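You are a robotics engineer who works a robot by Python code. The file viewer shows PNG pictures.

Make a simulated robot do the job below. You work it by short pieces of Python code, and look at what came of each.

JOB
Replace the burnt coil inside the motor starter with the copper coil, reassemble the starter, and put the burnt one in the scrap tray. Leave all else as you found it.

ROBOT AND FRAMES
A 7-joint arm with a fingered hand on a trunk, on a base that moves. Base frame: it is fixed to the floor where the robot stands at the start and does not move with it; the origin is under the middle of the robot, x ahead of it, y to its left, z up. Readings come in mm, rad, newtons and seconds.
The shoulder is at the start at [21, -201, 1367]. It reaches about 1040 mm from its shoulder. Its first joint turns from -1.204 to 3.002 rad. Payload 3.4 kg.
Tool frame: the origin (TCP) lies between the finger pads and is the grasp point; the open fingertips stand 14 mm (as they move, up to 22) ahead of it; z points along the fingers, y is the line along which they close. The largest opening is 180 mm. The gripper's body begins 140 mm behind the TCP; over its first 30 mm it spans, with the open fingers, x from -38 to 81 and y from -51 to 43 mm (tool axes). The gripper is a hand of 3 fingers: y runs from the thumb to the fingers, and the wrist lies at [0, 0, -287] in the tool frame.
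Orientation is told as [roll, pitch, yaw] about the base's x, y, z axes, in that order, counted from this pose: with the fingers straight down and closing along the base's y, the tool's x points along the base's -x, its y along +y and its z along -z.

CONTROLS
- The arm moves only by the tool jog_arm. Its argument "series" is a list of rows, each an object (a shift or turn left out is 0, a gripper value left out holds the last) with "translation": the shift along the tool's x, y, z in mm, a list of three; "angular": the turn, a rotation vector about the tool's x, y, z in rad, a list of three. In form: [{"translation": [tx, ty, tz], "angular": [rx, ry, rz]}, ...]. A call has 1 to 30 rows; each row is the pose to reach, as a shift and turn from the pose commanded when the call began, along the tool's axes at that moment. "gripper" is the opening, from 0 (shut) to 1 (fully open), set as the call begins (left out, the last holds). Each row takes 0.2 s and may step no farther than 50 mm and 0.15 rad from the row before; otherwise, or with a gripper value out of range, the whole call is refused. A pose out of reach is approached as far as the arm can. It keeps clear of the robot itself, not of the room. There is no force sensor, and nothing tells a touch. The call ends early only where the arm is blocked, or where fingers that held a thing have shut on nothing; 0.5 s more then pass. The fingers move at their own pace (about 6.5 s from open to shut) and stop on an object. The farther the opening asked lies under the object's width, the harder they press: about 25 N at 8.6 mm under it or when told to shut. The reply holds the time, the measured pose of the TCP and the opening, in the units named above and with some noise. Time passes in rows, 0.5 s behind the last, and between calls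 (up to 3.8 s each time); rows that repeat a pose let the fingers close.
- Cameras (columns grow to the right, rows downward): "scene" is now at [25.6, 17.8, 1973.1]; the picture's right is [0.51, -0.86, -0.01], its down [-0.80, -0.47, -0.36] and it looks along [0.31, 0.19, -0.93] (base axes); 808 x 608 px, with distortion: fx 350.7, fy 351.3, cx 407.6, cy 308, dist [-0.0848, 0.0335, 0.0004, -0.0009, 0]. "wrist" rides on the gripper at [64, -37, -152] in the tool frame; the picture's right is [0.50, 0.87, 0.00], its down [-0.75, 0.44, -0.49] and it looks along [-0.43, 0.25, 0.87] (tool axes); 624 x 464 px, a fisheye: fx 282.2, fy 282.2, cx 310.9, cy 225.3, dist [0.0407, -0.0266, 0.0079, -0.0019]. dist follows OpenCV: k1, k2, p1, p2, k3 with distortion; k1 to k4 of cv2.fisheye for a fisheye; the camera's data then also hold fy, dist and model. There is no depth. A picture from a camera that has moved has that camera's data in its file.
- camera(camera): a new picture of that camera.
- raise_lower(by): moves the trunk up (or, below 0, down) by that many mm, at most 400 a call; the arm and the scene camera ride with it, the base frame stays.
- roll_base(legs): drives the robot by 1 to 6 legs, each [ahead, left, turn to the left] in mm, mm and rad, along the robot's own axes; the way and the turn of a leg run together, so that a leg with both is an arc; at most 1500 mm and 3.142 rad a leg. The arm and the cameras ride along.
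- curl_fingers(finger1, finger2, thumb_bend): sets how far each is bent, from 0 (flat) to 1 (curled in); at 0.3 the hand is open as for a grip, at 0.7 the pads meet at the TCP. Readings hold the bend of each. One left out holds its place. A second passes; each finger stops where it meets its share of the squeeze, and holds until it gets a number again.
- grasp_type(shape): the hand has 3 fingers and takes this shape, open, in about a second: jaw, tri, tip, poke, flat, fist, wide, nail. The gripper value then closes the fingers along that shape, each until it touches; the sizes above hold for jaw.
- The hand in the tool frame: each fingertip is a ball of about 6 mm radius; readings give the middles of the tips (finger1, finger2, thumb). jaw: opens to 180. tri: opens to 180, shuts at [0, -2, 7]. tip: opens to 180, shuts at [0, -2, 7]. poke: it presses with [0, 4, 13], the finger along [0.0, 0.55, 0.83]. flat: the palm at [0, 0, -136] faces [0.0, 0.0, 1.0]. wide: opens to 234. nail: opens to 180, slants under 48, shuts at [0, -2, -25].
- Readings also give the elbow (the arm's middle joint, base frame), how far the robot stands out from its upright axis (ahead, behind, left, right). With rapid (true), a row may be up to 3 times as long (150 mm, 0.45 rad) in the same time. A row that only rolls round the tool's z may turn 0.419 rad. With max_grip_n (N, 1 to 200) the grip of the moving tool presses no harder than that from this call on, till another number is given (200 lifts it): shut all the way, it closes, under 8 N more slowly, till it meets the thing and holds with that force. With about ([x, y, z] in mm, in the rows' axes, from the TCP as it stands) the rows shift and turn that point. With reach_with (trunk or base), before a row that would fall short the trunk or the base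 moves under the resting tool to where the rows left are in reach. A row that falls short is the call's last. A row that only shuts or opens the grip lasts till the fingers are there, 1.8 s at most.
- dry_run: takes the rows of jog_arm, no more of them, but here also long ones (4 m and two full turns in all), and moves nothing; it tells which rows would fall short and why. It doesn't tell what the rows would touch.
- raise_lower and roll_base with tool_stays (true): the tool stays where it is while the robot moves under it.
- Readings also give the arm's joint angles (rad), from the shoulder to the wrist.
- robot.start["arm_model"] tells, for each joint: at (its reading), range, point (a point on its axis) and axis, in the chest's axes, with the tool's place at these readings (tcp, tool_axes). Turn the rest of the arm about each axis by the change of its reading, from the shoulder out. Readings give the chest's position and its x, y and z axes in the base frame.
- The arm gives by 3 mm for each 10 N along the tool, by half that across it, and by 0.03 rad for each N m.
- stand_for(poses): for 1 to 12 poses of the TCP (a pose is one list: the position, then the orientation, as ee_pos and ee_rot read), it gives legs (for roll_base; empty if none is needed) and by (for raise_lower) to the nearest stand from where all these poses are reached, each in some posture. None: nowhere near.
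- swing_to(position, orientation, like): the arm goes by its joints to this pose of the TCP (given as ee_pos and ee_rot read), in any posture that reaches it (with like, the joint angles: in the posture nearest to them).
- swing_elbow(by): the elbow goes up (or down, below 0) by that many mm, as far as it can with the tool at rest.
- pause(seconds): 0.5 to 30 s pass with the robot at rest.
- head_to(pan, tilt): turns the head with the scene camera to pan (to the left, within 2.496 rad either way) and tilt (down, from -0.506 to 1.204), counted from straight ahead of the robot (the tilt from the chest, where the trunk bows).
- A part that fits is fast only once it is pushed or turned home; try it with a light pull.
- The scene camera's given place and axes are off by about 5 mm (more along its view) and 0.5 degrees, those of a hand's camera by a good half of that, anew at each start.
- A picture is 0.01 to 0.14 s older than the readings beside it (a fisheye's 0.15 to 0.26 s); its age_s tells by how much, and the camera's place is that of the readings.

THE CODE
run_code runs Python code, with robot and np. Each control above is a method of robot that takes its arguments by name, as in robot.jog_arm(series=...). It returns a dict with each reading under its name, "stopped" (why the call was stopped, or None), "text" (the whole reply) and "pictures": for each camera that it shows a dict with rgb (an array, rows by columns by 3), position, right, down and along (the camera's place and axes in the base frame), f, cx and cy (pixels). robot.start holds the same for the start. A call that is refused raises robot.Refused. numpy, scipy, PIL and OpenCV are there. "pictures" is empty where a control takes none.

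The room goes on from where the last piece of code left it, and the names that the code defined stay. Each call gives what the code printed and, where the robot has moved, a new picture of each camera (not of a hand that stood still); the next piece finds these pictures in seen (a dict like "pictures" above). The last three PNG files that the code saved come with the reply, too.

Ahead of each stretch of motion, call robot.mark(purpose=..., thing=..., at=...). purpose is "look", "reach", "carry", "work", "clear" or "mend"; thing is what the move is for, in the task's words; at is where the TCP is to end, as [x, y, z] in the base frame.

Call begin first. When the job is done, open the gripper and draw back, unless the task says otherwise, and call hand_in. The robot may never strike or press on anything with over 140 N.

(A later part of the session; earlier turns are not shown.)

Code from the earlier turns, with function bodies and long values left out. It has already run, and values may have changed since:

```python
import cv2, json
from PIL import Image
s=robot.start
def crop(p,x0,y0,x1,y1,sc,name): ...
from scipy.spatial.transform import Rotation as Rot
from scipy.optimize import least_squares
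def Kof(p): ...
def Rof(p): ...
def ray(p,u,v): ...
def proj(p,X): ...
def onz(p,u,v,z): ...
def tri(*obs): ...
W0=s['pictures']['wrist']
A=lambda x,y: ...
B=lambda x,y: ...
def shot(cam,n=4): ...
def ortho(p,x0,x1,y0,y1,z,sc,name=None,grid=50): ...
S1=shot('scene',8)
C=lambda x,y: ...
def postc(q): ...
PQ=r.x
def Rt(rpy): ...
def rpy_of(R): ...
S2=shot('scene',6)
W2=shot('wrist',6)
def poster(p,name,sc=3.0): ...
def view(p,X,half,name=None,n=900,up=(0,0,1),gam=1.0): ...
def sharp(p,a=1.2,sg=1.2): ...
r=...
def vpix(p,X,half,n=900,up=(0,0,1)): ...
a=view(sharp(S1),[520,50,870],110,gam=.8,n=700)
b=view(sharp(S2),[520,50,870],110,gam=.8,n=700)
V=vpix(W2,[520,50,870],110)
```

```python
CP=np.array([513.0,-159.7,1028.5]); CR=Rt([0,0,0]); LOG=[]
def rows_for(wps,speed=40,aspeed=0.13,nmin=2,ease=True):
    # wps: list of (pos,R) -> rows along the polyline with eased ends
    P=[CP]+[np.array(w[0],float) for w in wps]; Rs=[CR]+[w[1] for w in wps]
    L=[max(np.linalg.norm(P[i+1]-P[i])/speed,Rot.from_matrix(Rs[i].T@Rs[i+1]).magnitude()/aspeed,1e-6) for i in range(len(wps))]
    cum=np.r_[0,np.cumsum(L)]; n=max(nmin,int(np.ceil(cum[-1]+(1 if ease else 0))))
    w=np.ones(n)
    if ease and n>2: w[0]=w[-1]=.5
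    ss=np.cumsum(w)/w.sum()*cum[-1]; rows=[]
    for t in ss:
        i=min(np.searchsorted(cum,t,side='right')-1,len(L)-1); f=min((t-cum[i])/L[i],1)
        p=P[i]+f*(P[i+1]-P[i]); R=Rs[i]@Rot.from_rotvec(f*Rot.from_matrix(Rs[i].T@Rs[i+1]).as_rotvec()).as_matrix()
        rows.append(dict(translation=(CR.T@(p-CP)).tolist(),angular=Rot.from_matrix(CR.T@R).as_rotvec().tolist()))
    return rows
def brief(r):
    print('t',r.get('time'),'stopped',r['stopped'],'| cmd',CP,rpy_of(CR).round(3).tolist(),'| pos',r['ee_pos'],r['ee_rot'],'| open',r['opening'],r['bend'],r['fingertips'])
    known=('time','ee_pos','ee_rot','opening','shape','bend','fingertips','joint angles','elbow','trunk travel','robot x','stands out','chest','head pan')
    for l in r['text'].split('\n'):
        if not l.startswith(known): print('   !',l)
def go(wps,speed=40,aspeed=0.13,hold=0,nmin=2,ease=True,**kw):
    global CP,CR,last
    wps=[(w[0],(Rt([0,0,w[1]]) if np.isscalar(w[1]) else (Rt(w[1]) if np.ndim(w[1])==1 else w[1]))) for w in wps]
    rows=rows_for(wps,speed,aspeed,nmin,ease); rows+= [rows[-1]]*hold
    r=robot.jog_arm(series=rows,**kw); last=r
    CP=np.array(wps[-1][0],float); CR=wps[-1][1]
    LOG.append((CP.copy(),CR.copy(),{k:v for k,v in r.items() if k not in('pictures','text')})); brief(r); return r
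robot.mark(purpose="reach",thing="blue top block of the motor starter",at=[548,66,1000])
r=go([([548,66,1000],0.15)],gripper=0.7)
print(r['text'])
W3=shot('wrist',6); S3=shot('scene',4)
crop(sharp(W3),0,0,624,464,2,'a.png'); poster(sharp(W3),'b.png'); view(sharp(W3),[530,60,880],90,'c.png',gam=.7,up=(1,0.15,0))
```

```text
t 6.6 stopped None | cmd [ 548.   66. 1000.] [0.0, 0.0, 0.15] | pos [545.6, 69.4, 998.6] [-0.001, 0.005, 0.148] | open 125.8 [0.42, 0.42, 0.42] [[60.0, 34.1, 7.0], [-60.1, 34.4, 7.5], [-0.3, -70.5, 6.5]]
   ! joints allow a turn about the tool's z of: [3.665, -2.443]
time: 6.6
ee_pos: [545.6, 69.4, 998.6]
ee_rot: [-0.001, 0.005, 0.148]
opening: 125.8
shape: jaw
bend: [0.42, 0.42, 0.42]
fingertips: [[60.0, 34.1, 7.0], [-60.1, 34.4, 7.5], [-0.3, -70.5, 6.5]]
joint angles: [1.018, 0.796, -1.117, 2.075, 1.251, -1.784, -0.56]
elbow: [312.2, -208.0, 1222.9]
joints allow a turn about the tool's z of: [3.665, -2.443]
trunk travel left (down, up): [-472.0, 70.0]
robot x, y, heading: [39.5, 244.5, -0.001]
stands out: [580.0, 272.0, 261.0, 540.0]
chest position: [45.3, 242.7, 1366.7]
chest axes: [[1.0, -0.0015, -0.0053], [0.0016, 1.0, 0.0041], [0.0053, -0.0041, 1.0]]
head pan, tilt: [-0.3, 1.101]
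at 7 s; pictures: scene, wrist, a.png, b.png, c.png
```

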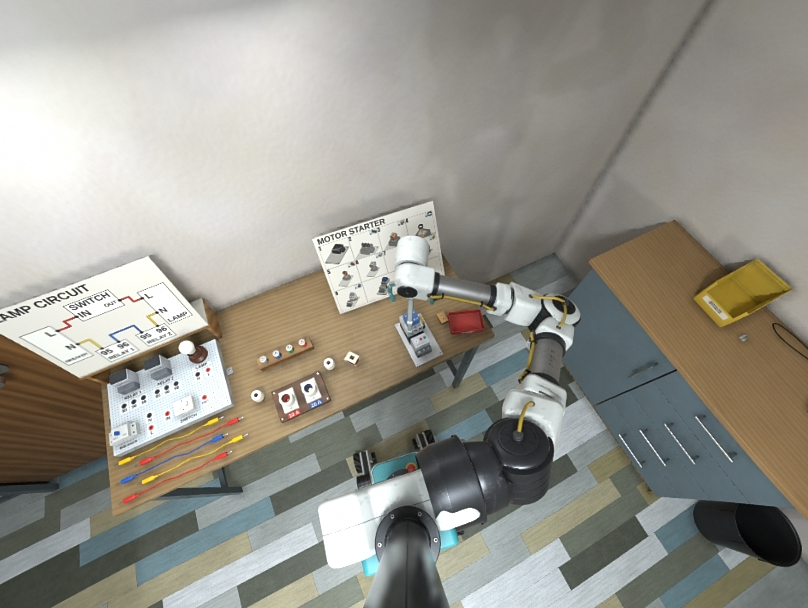

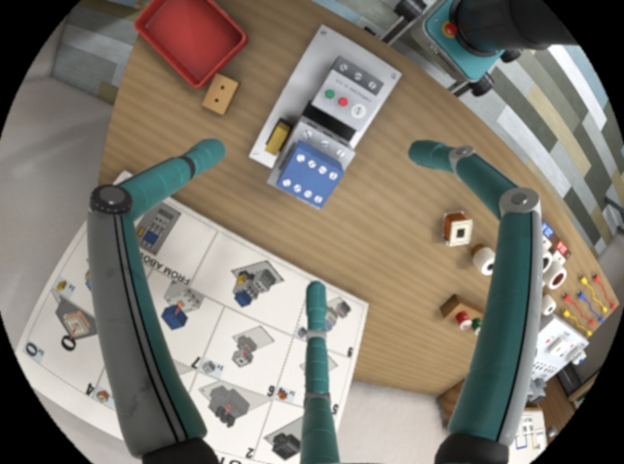

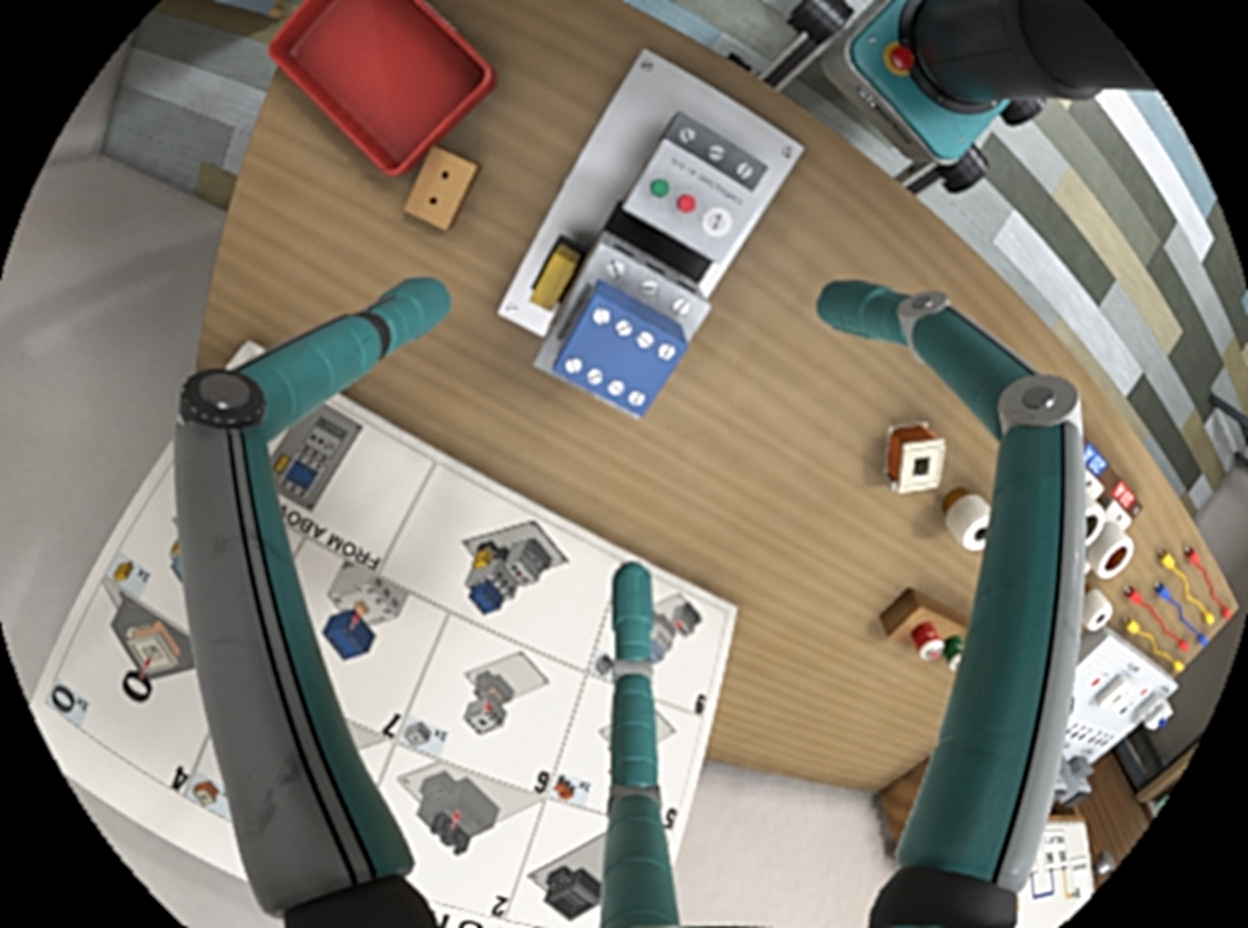

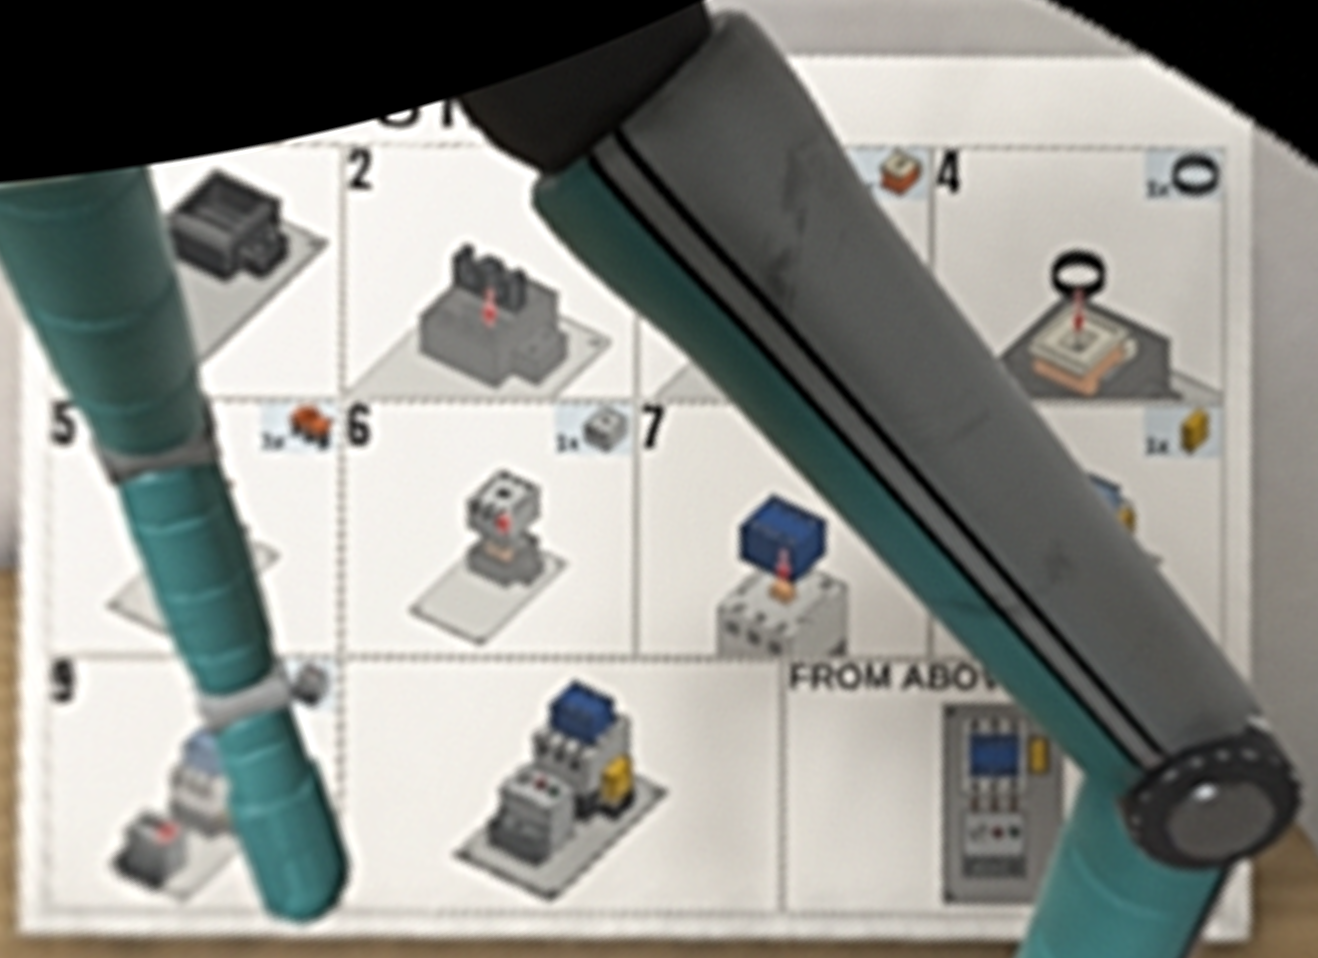

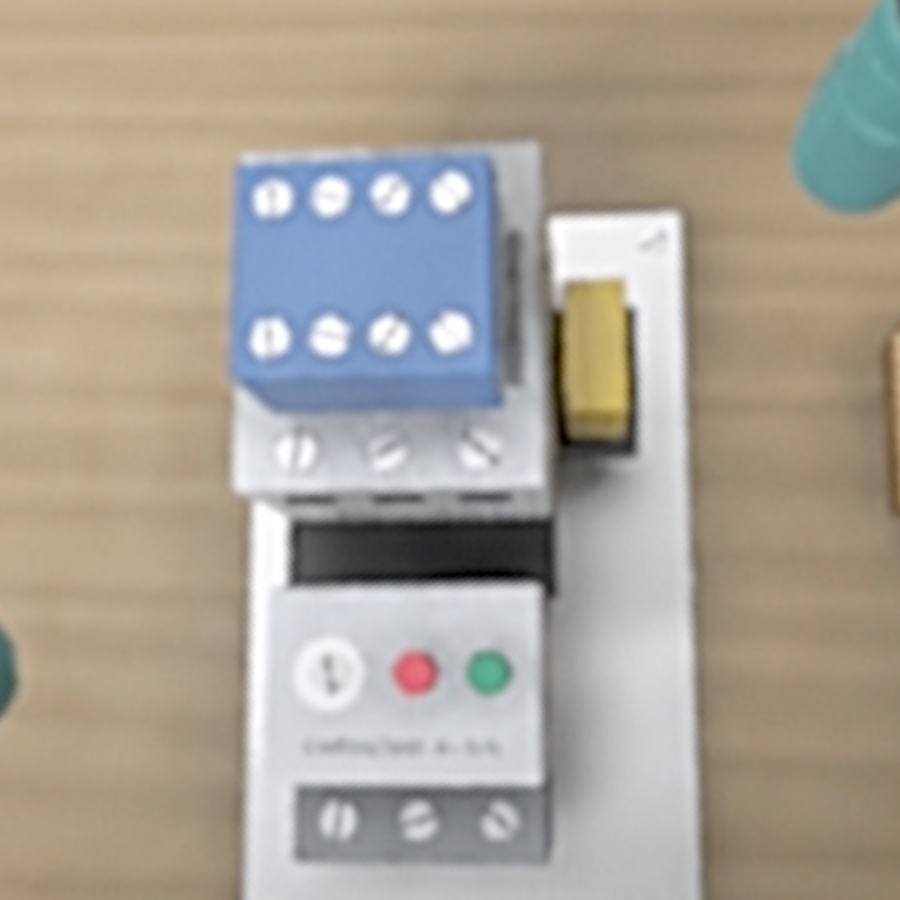

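```python
V2=vpix(W2,[520,50,870],110); V3=vpix(W3,[530,60,880],90,up=(1,0.15,0))
pts=dict(
b_f1=((479,143),(269,339)),b_f2=((499,169),(329,336)),b_f3=((518,196),(389,335)),b_f4=((538,224),(450,332)),
b_b1=((573,115),(271,199)),b_b2=((593,141),(330,196)),b_b3=((614,167),(390,194)),b_b4=((635,194),(451,191)),
blueFL=((441,135),(231,377)),blueFR=((527,258),(491,371)),blueBR=((674,210),(490,154)),blueBL=((583,91),(237,164)),
blueFRb=((524,338),(502,405)),
covFL=((374,233),(233,492)),covFR=((478,387),(546,486)),covBR=((727,303),(540,142)),covFRb=((476,513),(553,517)),
red=((299,408),(415,672)),green=((323,452),(488,672)),dial=((275,364),(328,675)),
r1=((166,466),(338,821)),r2=((189,516),(419,820)),r3=((212,568),(499,820)),
relBR=((409,467),(543,581)),relFR=((259,521),(545,785)),relBL=((322,316),(270,586)),
plateBR=((790,572),(682,212)),screwBR=((754,566),(654,239)),
yelBR=((678,441),(623,280)),yelFR=((573,479),(620,408)),yelFL=((551,452),(564,410)),
)
PT={}
for n,(a,b) in pts.items():
    X,e=tri(V2(*a),V3(*b)); PT[n]=X; print(n,X,e)
# finger geometry in tool frame
camT=dict(W3); camT.update(position=np.array([64,-37,-152.]),right=np.array([.5,.866,0]),down=np.array([-.754,.435,-.492]),along=np.array([-.426,.246,.870]))
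def onplane(p,u,v,n,d=0):
    o,dd=ray(p,u,v); n=np.array(n,float); return o+dd*(d-o@n)/(dd@n)
for nm,(u,v) in dict(kn=(222,398),dip=(380,330),tip=(428,300),kn0=(238,398),dip0=(320,298),tip0=(350,262)).items():
    print(nm,onplane(camT,u/2-.25,v/2-.25,[1,0,0]))
im=cv2.resize(sharp(W3)['rgb'],None,fx=4,fy=4,interpolation=cv2.INTER_CUBIC)
for t in last['fingertips']:
    u,v=proj(camT,t)[0]; rr=6*282/np.linalg.norm(np.array(t)-camT['position']); cv2.circle(im,(int(u*4+2),int(v*4+2)),int(rr*4),(255,0,0),1)
Image.fromarray(im[480:1300,600:1950]).save('a.png')
```

```text
b_f1 [536.7  85.2 933.8] [0.5, 0.5]
b_f2 [538.4  75.3 933.9] [0.5, 0.5]
b_f3 [539.8  65.4 933.9] [0.5, 0.5]
b_f4 [541.4  55.6 933.9] [0.4, 0.4]
b_b1 [560.8  89.2 933.4] [0.5, 0.5]
b_b2 [562.4  79.3 933.2] [0.5, 0.5]
b_b3 [563.8  69.1 933.5] [0.5, 0.5]
b_b4 [565.3  59.  933.7] [0.4, 0.4]
blueFL [529.4  90.6 933.7] [0.3, 0.3]
blueFR [536.4  48.2 931.7] [0.6, 0.6]
blueBR [572.9  53.8 931.7] [0.2, 0.2]
blueBL [565.7  95.8 934.4] [0.3, 0.3]
blueFRb [536.2  48.1 906.6] [0.9, 0.9]
covFL [513.7  96.  902.2] [0.3, 0.3]
covFR [522.6  38.3 904.7] [0.7, 0.7]
covBR [587.3  48.6 903.2] [0.4, 0.4]
covFRb [522.7  38.7 857.5] [0.8, 0.8]
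red [485.6  59.4 886.1] [0.0, 0.0]
green [487.9  45.6 885. ] [0.2, 0.2]
dial [482.9  76.2 884.7] [0.4, 0.4]
r1 [452.5  74.6 857.5] [0.1, 0.1]
r2 [455.3  57.8 856.8] [0.0, 0.0]
r3 [457.8  41.4 856. ] [0.0, 0.0]
relBR [506.5  37.7 882.4] [0.1, 0.1]
relFR [469.1  31.9 882.7] [0.7, 0.7]
relBL [498.1  91.  882.3] [0.3, 0.3]
plateBR [603.8  19.5 826.5] [0.5, 0.5]
screwBR [596.7  25.4 824.1] [0.2, 0.2]
yelBR [570.1  30.1 879.1] [0.9, 0.9]
yelFR [543.5  27.5 877.4] [0.3, 0.3]
yelFL [542.   38.7 874.8] [0.1, 0.1]
kn [  0.  -81.7 -74.4]
dip [  0.  -70.6 -21.6]
tip [  0.  -68.4  11.8]
kn0 [  0.  -79.5 -72.2]
dip0 [  0.  -89.5 -20.6]
tip0 [  0.  -96.4  11.3]
at 7 s; pictures: a.png
```

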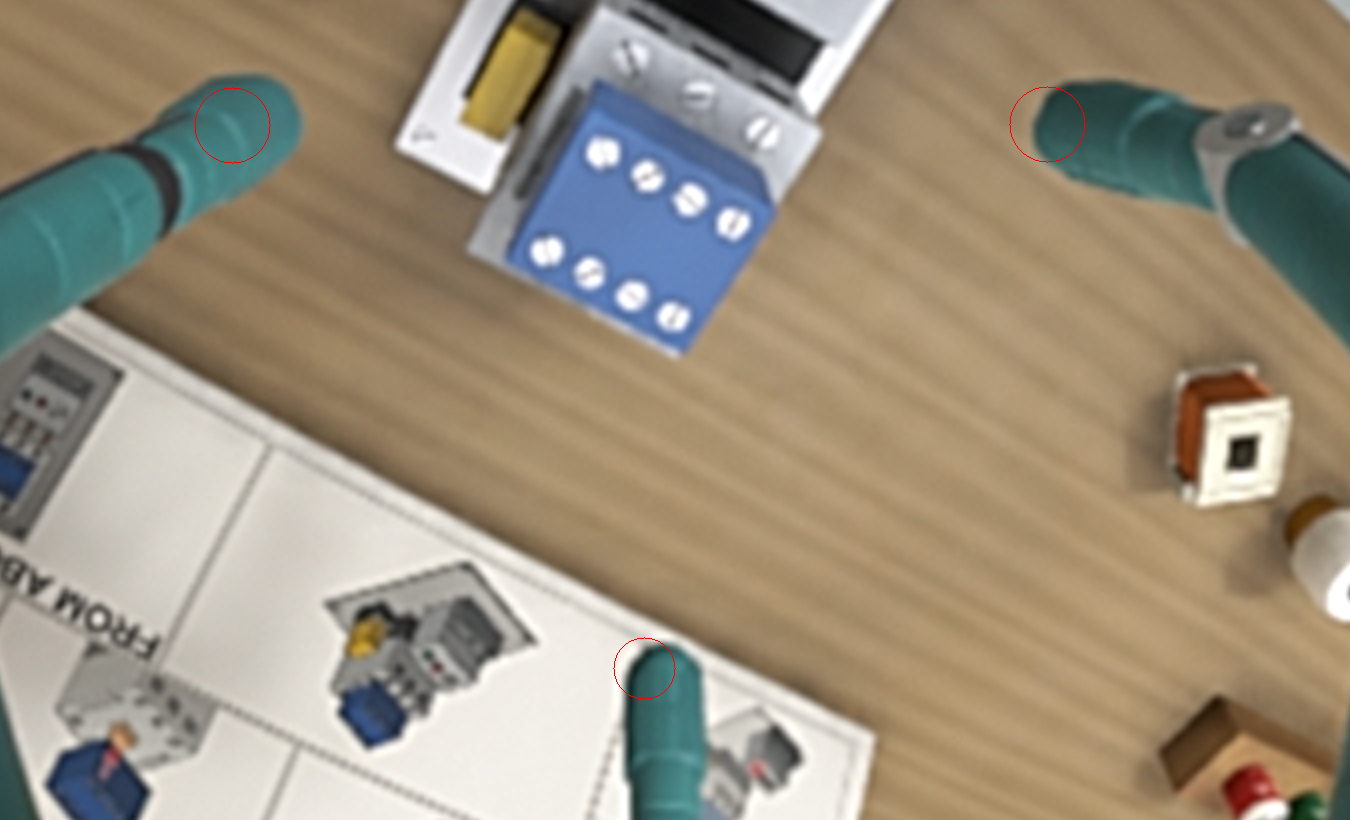

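```python
np.set_printoptions(precision=2,suppress=True,linewidth=160)
for p in (last['pictures']['wrist'],W3,seen['wrist'],robot.camera(camera='wrist')['pictures']['wrist']):
    print(p['position'],p['right'].tolist(),p['down'].tolist(),p['along'].tolist(),p['age_s'])
for p,pos,rot in ((W0,s['ee_pos'],s['ee_rot']),(W2,[512.1,-158.8,1029.0],[-0.003,0.001,0.001]),(W2,[513.3,-160.8,1028.4],[-0.001,0.001,-0.001]),(W3,last['ee_pos'],last['ee_rot'])):
    R=Rt(rot); print(R.T@(p['position']-pos),(R.T@Rof(p)).T.round(4).tolist())
AM=s['arm_model']
def fk(r):
    q=np.array(r['joint angles'])-AM['at']; R=np.eye(3); t=np.zeros(3)
    for i in range(7):
        a=np.array(AM['axis'][i]); a/=np.linalg.norm(a); p=np.array(AM['point'][i]); Ri=Rot.from_rotvec(a*q[i]).as_matrix()
        t=t+R@(p-Ri@p); R=R@Ri
    Cx=np.array(r['chest axes']).T
    return Cx@(R@AM['tcp']+t)+r['chest position'], Cx@R@np.array(AM['tool_axes']).T
for r in (s,last):
    p,R=fk(r); print(p,rpy_of(R).round(4).tolist(),r['ee_pos'],r['ee_rot'])
```

```text
Traceback (most recent call last):
  File "code10", line 3, in <module>
    for p in (last['pictures']['wrist'],W3,seen['wrist'],robot.camera(camera='wrist')['pictures']['wrist']):
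              ~~~~~~~~~~~~~~~~^^^^^^^^^
KeyError: 'wrist'
at 7 s; pictures: none, as the robot has not moved
```

```python
for p in (W3,seen['wrist'],robot.camera(camera='wrist')['pictures']['wrist']):
    print(p['position'],p['right'].tolist(),p['down'].tolist(),p['along'].tolist(),p['age_s'])
for p,pos,rot in ((W0,s['ee_pos'],s['ee_rot']),(W2,[512.1,-158.8,1029.0],[-0.003,0.001,0.001]),(W2,[513.3,-160.8,1028.4],[-0.001,0.001,-0.001]),(W3,last['ee_pos'],last['ee_rot'])):
    R=Rt(rot); print(R.T@(p['position']-pos),(R.T@Rof(p)).T.round(4).tolist())
AM=s['arm_model']
def fk(r):
    q=np.array(r['joint angles'])-AM['at']; R=np.eye(3); t=np.zeros(3)
    for i in range(7):
        a=np.array(AM['axis'][i]); a/=np.linalg.norm(a); p=np.array(AM['point'][i]); Ri=Rot.from_rotvec(a*q[i]).as_matrix()
        t=t+R@(p-Ri@p); R=R@Ri
    Cx=np.array(r['chest axes']).T
    return Cx@(R@AM['tcp']+t)+r['chest position'], Cx@R@np.array(AM['tool_axes']).T
for r in (s,last):
    p,R=fk(r); print(p,rpy_of(R).round(4).tolist(),r['ee_pos'],r['ee_rot'])
```

```text
[ 488.7   23.8 1151.4] [-0.6204999999999999, 0.7842000000000001, 0.0035999999999999995] [0.6851000000000002, 0.5398, 0.4893] [0.3817, 0.3061, -0.8721] 0.235
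[ 488.7   23.8 1151.4] [-0.6205, 0.7842, 0.0036] [0.6851, 0.5398, 0.4893] [0.3817, 0.3061, -0.8721] 0.235
[ 488.7   23.8 1151.4] [-0.6205, 0.7842, 0.0036] [0.6851, 0.5398, 0.4893] [0.3817, 0.3061, -0.8721] 0.235
[  64.99  -35.99 -152.83] [[0.4985, 0.8669, -0.0036], [-0.7555, 0.4324, -0.4922], [-0.4251, 0.248, 0.8705]]
[  63.39  -38.3  -152.72] [[0.498, 0.8671, -0.0052], [-0.7558, 0.4311, -0.4929], [-0.4252, 0.2494, 0.87]]
[  64.52  -36.12 -153.4 ] [[0.4998, 0.8662, -0.0035], [-0.7549, 0.4336, -0.4921], [-0.4247, 0.2486, 0.8705]]
[  63.77  -36.86 -152.45] [[0.4981, 0.8671, -0.002], [-0.7547, 0.4324, -0.4935], [-0.427, 0.2473, 0.8698]]
[ 471.52 -403.28 1032.81] [-0.006, -0.0, -0.0013] [473.6, -408.9, 1028.1] [-0.003, 0.001, 0.001]
[ 544.6    73.4  1003.15] [-0.0054, 0.002, 0.1447] [545.6, 69.4, 998.6] [-0.001, 0.005, 0.148]
at 7 s; pictures: none, as the robot has not moved
```

```python
from scipy.ndimage import map_coordinates
HP0=np.array([64.1,-37.0,-152.4]); 
_M=np.array([[0.4995,0.8663,-0.002],[-0.7547,0.4335,-0.4925],[-0.4257,0.2474,0.8703]]).T; u_,_,v_=np.linalg.svd(_M); HR0=u_@v_
HP=HP0.copy(); HR=HR0.copy()
def withpose(p,pos,R):
    q=dict(p); q.update(position=np.array(pos,float),right=R[:,0],down=R[:,1],along=R[:,2]); return q
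def toolcam(p): return withpose(p,HP,HR)
def samp(im,uv,order=1):
    if im.ndim==2: return map_coordinates(im,[uv[:,1],uv[:,0]],order=order,mode='nearest')
    return np.stack([map_coordinates(im[...,c].astype(float),[uv[:,1],uv[:,0]],order=order,mode='nearest') for c in range(3)],1)
tiles=[]
for p,tips in ((W0,s['fingertips']),(W2,s['fingertips']),(W3,last['fingertips'])):
    row=[]
    for t in tips:
        im=view(toolcam(p),t,20,n=400,up=(0,0,1)); cv2.circle(im,(200,200),60,(255,0,0),1); row.append(im)
    tiles.append(np.hstack(row))
Image.fromarray(np.vstack(tiles)).save('a.png')
W0['tips']=W2['tips']=s['fingertips']; W3['tips']=last['fingertips']
```

```text
at 7 s; pictures: a.png
```

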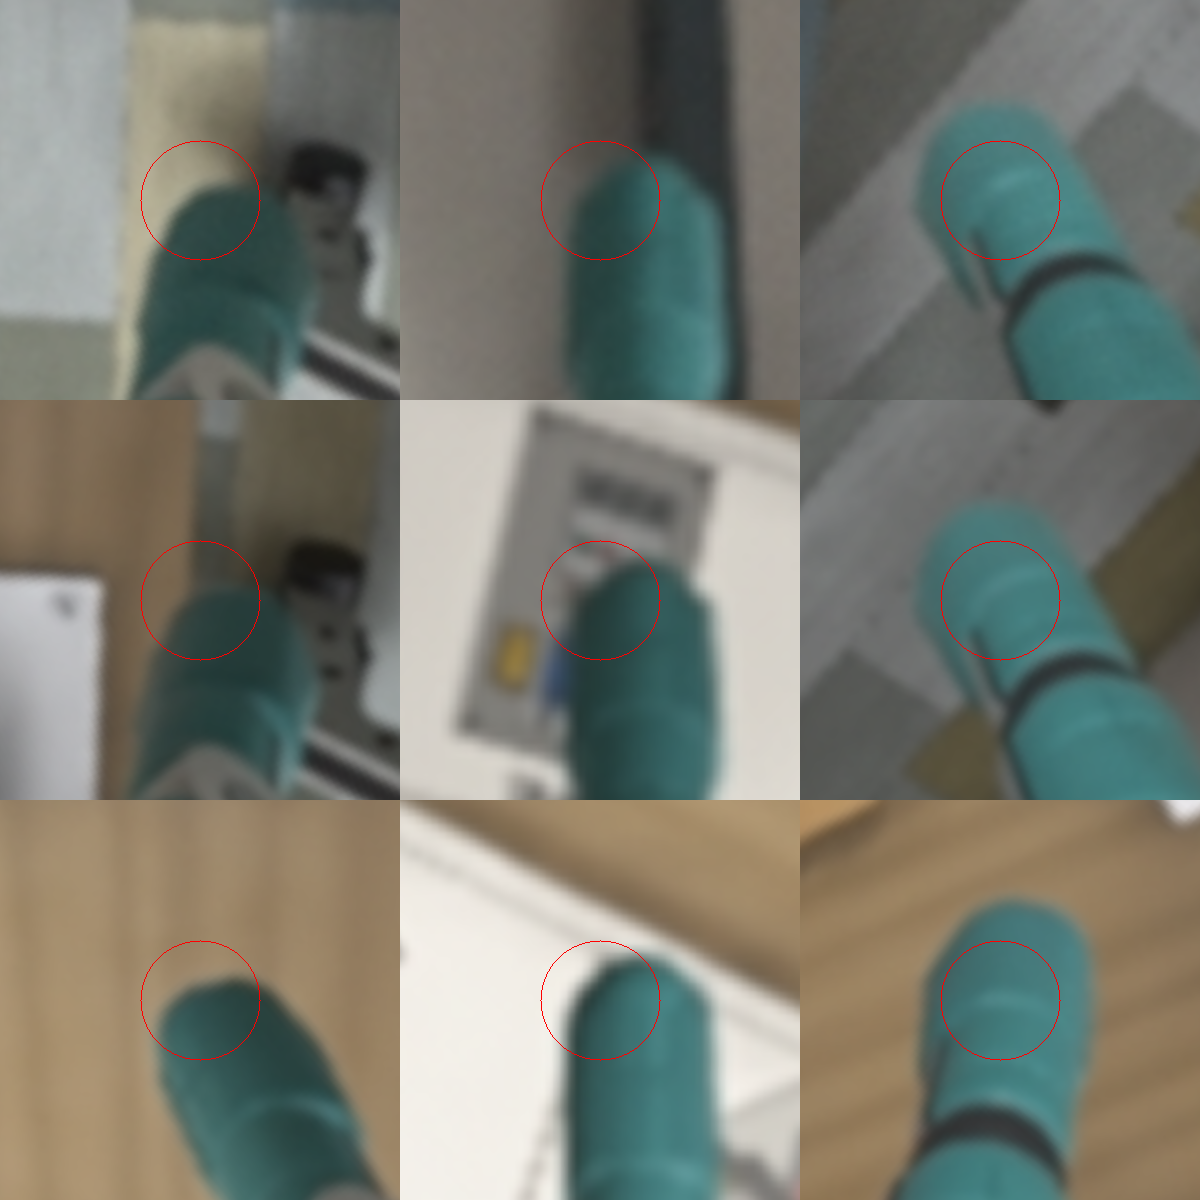

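```python
TIPOBS=[]
for p,cs in ((W2,[(232,250),(248,222),(193,165)]),(W3,[(222,240),(243,217),(220,162)])):
    for t,c in zip(p['tips'],cs):
        _,u,v=vpix(toolcam(p),t,20,n=400)(*c); TIPOBS.append((np.array(t),np.array([u,v])))
tl=[]
for p in (W2,W3):
    tl.append(np.hstack([cv2.resize(sharp(p)['rgb'][170:230,x:x+60],None,fx=8,fy=8,interpolation=cv2.INTER_CUBIC) for x in (85,488)]+[cv2.resize(sharp(p)['rgb'][370:430,288:348],None,fx=8,fy=8,interpolation=cv2.INTER_CUBIC)]))
Image.fromarray(np.vstack(tl)).save('a.png')
# centre line of far finger
CL=[]
for p in (W2,W3):
    f=p['rgb'].astype(float); g=(f[...,1]-f[...,0])/(f[...,1]+f[...,0]+1)
    for v in (325,335,355,365,375,385,410,425,440,455):
        row=f[v,290:345,0]; m=g[v,290:345]>0.1
        if m.sum()<8: continue
        i0,i1=np.where(m)[0][[0,-1]]; d=np.abs(np.gradient(row))
        e=[]
        for i in (i0,i1):
            j=i-3+np.argmax(d[i-3:i+4]); e.append(j+0.5*(d[j-1]-d[j+1])/(d[j-1]-2*d[j]+d[j+1]))
        print(v,round(290+np.mean(e),2),round(e[1]-e[0],1),end=' | '); CL.append((290+np.mean(e),v))
    print()
```

```text
325 315.41 18.8 | 335 314.99 17.3 | 355 315.81 19.1 | 365 315.95 21.4 | 375 322.76 35.5 | 385 316.58 23.2 | 410 317.12 26.8 | 425 317.32 31.4 | 440 318.46 35.4 | 455 319.19 38.7 | 
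325 315.69 17.2 | 355 316.46 21.9 | 365 316.31 22.5 | 375 316.33 23.5 | 385 316.39 23.9 | 410 315.58 29.3 | 425 317.36 33.0 | 440 318.88 34.3 | 455 317.67 41.3 |
at 7 s; pictures: a.png
```

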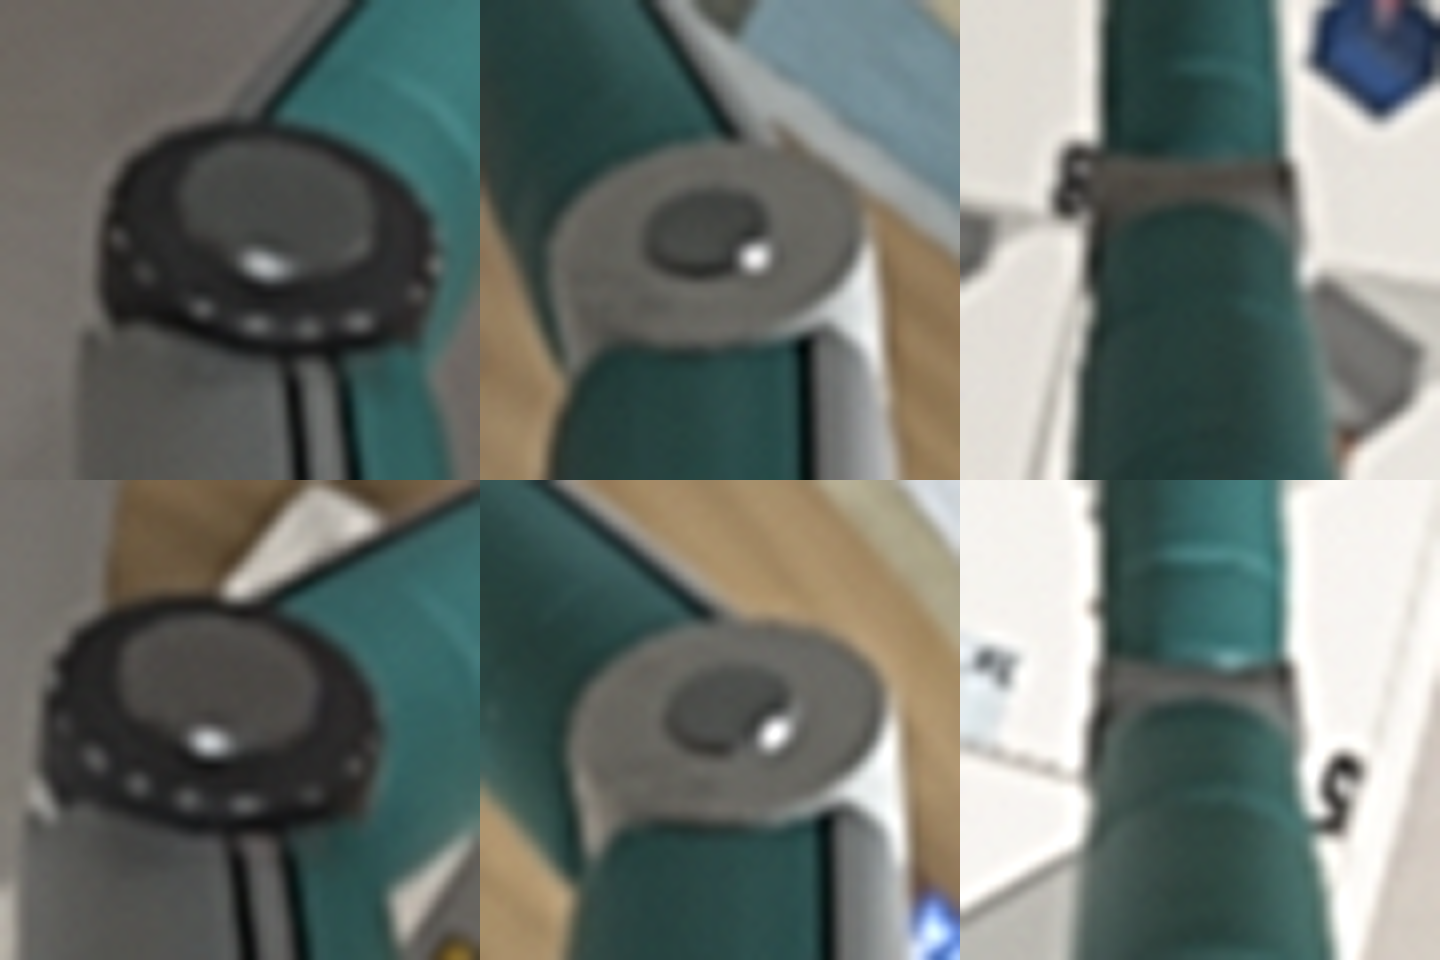

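```python
CL=[(315.4,325),(315.9,355),(316.1,365),(316.5,385),(317.1,410),(317.35,425),(318.5,440)]
def he(q): return HP0+q[:3], HR0@Rot.from_rotvec(q[3:6]).as_matrix()
def he_res(q):
    hp,hr=he(q); c=withpose(W3,hp,hr); res=[q[:3]/3,q[3:6]/0.005]
    for t,uv in TIPOBS: res.append((proj(c,t)[0]-uv)/1.2)
    n=np.array([.5,.866,0])
    for u,v in CL:
        o,d=ray(c,u,v); 
        # depth from finger profile
        L=np.interp(v,[325,355,395,440],[222,200,175,140]); res.append([(o+d*L)@n/0.6])
    return np.concatenate(res)
r=least_squares(he_res,np.zeros(6)); print(r.x.round(4).tolist(),r.fun); HQ=r.x; HP,HR=he(HQ)
def given_tool(p):
    R=Rof(p)@HR0.T; return p['position']-R@HP0,R
def cam_from_tool(p,pos,R): return withpose(p,pos+R@HP,R@HR)
def tool_from_cam(p):
    R=Rof(p)@HR.T; return p['position']-R@HP,R
for p in (W0,W2,W3): p['gt']=given_tool(p); print(p['gt'][0],rpy_of(p['gt'][1]).round(4).tolist())
c2=cam_from_tool(W2,*W2['gt']); c3=cam_from_tool(W3,*W3['gt']); c0=cam_from_tool(W0,*W0['gt'])
for n,(a,b) in pts.items():
    X,e=tri((c2,)+V2(*a)[1:],(c3,)+V3(*b)[1:]); PT[n]=X; print(n,X,e)
a=ortho(sharp(c2),380,760,-230,420,830,1.7);b=ortho(sharp(c3),380,760,-230,420,830,1.7)
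Image.fromarray(np.vstack([a,b])).save('a.png')
```

```text
[-3.1236, -2.2554, 2.4892, 0.003, -0.0039, -0.0061] [-1.04 -0.75  0.83  0.6  -0.77 -1.22 -0.72  1.3  -0.91 -0.83 -0.04  1.04  0.89 -0.91 -0.31 -0.66 -1.33 -0.3  -0.38 -0.27 -0.21 -0.14 -0.16 -0.36  0.06]
[ 472.59 -407.78 1028.5 ] [-0.0019, 0.002, 0.0]
[ 512.7  -159.73 1029.37] [-0.0, 0.0021, -0.0005]
[546.13  69.61 998.73] [-0.0005, 0.0039, 0.1466]
b_f1 [540.17  83.   928.16] [0.2, 0.2]
b_f2 [541.91  72.93 928.37] [0.2, 0.2]
b_f3 [543.3   62.92 928.59] [0.2, 0.2]
b_f4 [544.91  52.92 928.74] [0.3, 0.3]
b_b1 [564.44  87.01 927.81] [0.2, 0.2]
b_b2 [566.04  76.96 927.82] [0.3, 0.3]
b_b3 [567.49  66.71 928.21] [0.3, 0.3]
b_b4 [568.92  56.45 928.65] [0.4, 0.4]
blueFL [532.77  88.39 927.88] [0.4, 0.4]
blueFR [539.91  45.44 926.63] [0.2, 0.2]
blueBR [576.65  51.16 926.69] [0.6, 0.6]
blueBL [569.38  93.72 928.73] [0.5, 0.5]
blueFRb [539.71  45.12 901.39] [0.2, 0.2]
covFL [516.93  93.6  896.07] [0.4, 0.4]
covFR [526.03  35.2  899.53] [0.0, 0.0]
covBR [591.13  45.73 898.21] [0.5, 0.5]
covFRb [526.17  35.25 852.1 ] [0.1, 0.1]
red [488.71  56.23 880.47] [0.6, 0.6]
green [491.05  42.29 879.6 ] [0.3, 0.3]
dial [485.94  73.24 878.74] [0.1, 0.1]
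r1 [455.36  71.28 851.42] [0.4, 0.4]
r2 [458.23  54.33 851.03] [0.5, 0.5]
r3 [460.85  37.72 850.44] [0.5, 0.5]
relBR [509.88  34.42 877.13] [0.5, 0.5]
relFR [472.17  28.43 877.41] [0.2, 0.2]
relBL [501.29  88.34 876.15] [0.3, 0.3]
plateBR [607.75  16.   821.53] [0.3, 0.3]
screwBR [600.65  21.88 819.1 ] [0.6, 0.6]
yelBR [573.8   26.94 874.17] [0.1, 0.1]
yelFR [547.09  24.14 872.36] [0.5, 0.5]
yelFL [545.59  35.42 869.62] [0.6, 0.6]
at 7 s; pictures: a.png
```

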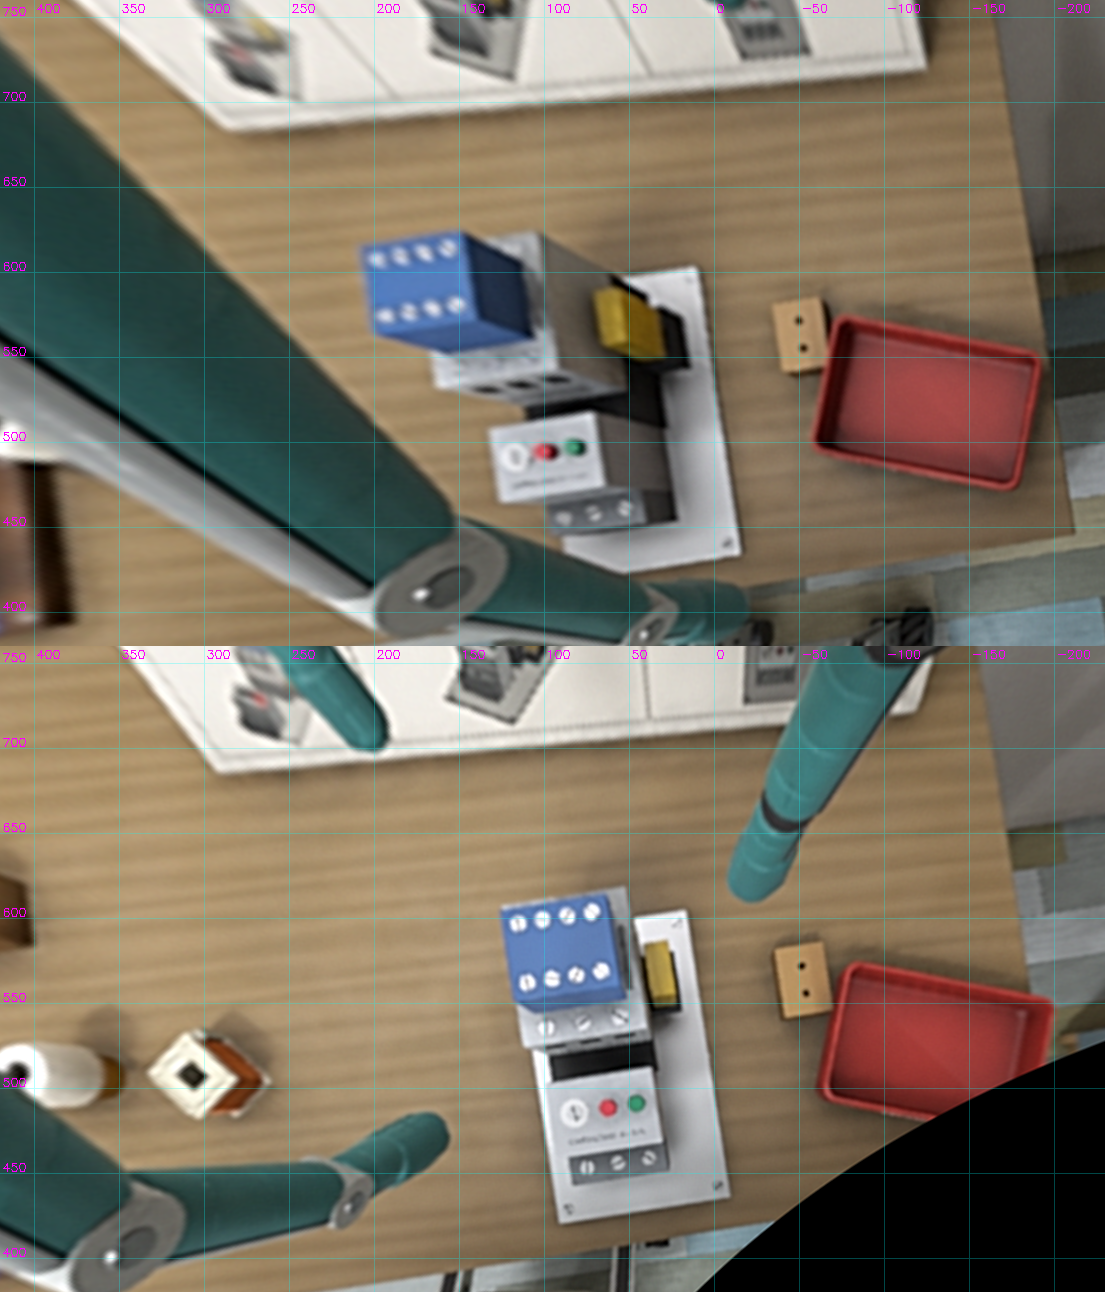

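```python
def deconv(p,sg=1.0,nsr=0.01):
    q=dict(p); f=p['rgb'].astype(np.float32); H,W=f.shape[:2]
    fy=np.fft.fftfreq(H)[:,None]; fx=np.fft.fftfreq(W)[None]; G=np.exp(-2*np.pi**2*sg**2*(fx**2+fy**2))
    q['rgb']=np.clip(np.stack([np.fft.ifft2(np.fft.fft2(f[...,c])*G*(1+nsr)/(G*G+nsr)).real for c in range(3)],-1),0,255).astype(np.uint8); return q
def pcell(p,a0,a1,b0,b1,sc=6):
    c=postc(PQ); w,h=PQ[4],PQ[5]
    a=np.arange(a0,a1,1/sc)/w; b=np.arange(b1,b0,-1/sc)/h
    Bq,Aq=np.meshgrid(b,a,indexing='ij')
    X=c[0]+Aq.ravel()[:,None]*(c[1]-c[0])+Bq.ravel()[:,None]*(c[3]-c[0])
    uv=proj(p,X).astype(np.float32)
    return cv2.remap(p['rgb'],uv[:,0].reshape(Aq.shape),uv[:,1].reshape(Aq.shape),cv2.INTER_LANCZOS4)
Wd=deconv(shot('wrist',20),1.0,0.004)
Image.fromarray(np.vstack([np.hstack([pcell(Wd,10,90,5,85),pcell(Wd,140,220,5,85),pcell(Wd,285,365,5,85)]),np.hstack([pcell(Wd,115,195,95,175),pcell(Wd,215,295,90,170),pcell(Wd,315,395,170,250)])])).save('a.png')
```

```text
at 7 s; pictures: a.png
```

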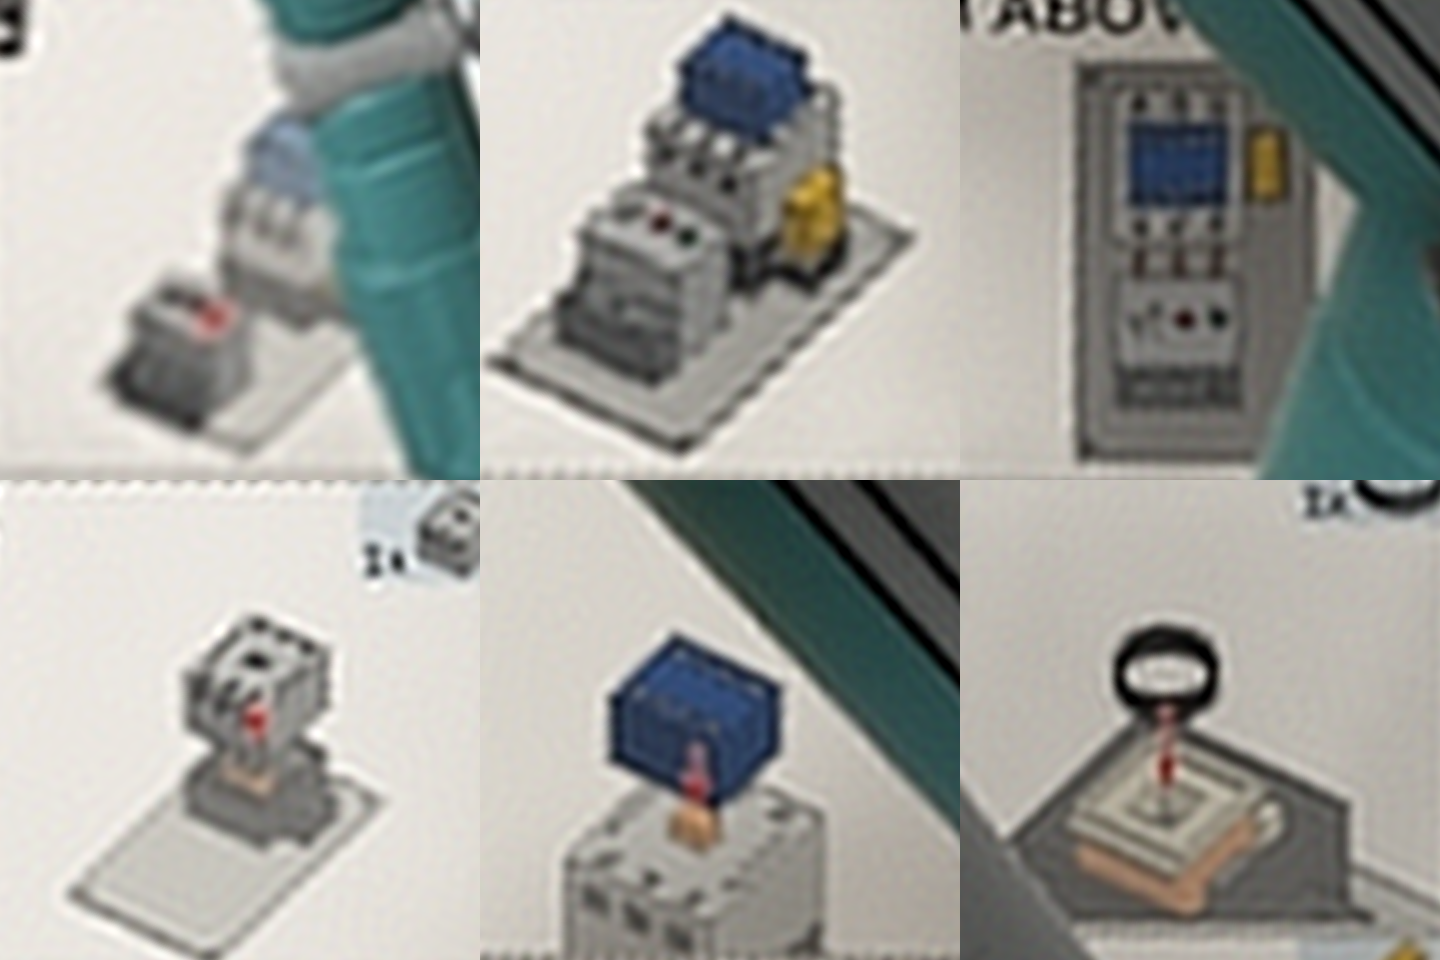

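```python
CP=np.array([546.0,69.5,998.7]); CR=Rt([-0.0007,0.004,0.147])
YAW=0.15
def Rz(a): return Rot.from_euler('z',a).as_matrix()
def gv(r): return (2*r-12)/180
def bend(r): return 0.3+(96-r)/225
VIEWS=[W0,W2,W3]
def look(n=6):
    p=shot('wrist',n); p['gt']=given_tool(p); p['tips']=last['fingertips']; p['cmd']=(CP.copy(),CR.copy()); p['ee']=(np.array(last['ee_pos']),Rt(last['ee_rot'])); VIEWS.append(p)
    print('view',len(VIEWS)-1,'given tool',p['gt'][0],rpy_of(p['gt'][1]).round(4).tolist()); return p
robot.mark(purpose="reach",thing="blue top block of the motor starter",at=[551,91,923])
go([([550.7,90.8,952],YAW)],speed=20,gripper=gv(58))
W4=look(); crop(sharp(W4),0,0,624,464,2,'a.png')
```

```text
t 8.0 stopped None | cmd [550.7  90.8 952. ] [0.0, 0.0, 0.15] | pos [550.9, 89.9, 955.6] [-0.001, 0.001, 0.155] | open 103.0 [0.47, 0.47, 0.47] [[49.7, 28.8, 7.2], [-49.6, 28.5, 6.8], [-0.3, -58.2, 6.7]]
   ! joints allow a turn about the tool's z of: [3.665, -2.443]
view 3 given tool [551.3   90.41 954.57] [-0.0045, -0.0006, 0.1553]
at 8 s; pictures: scene, wrist, a.png
```

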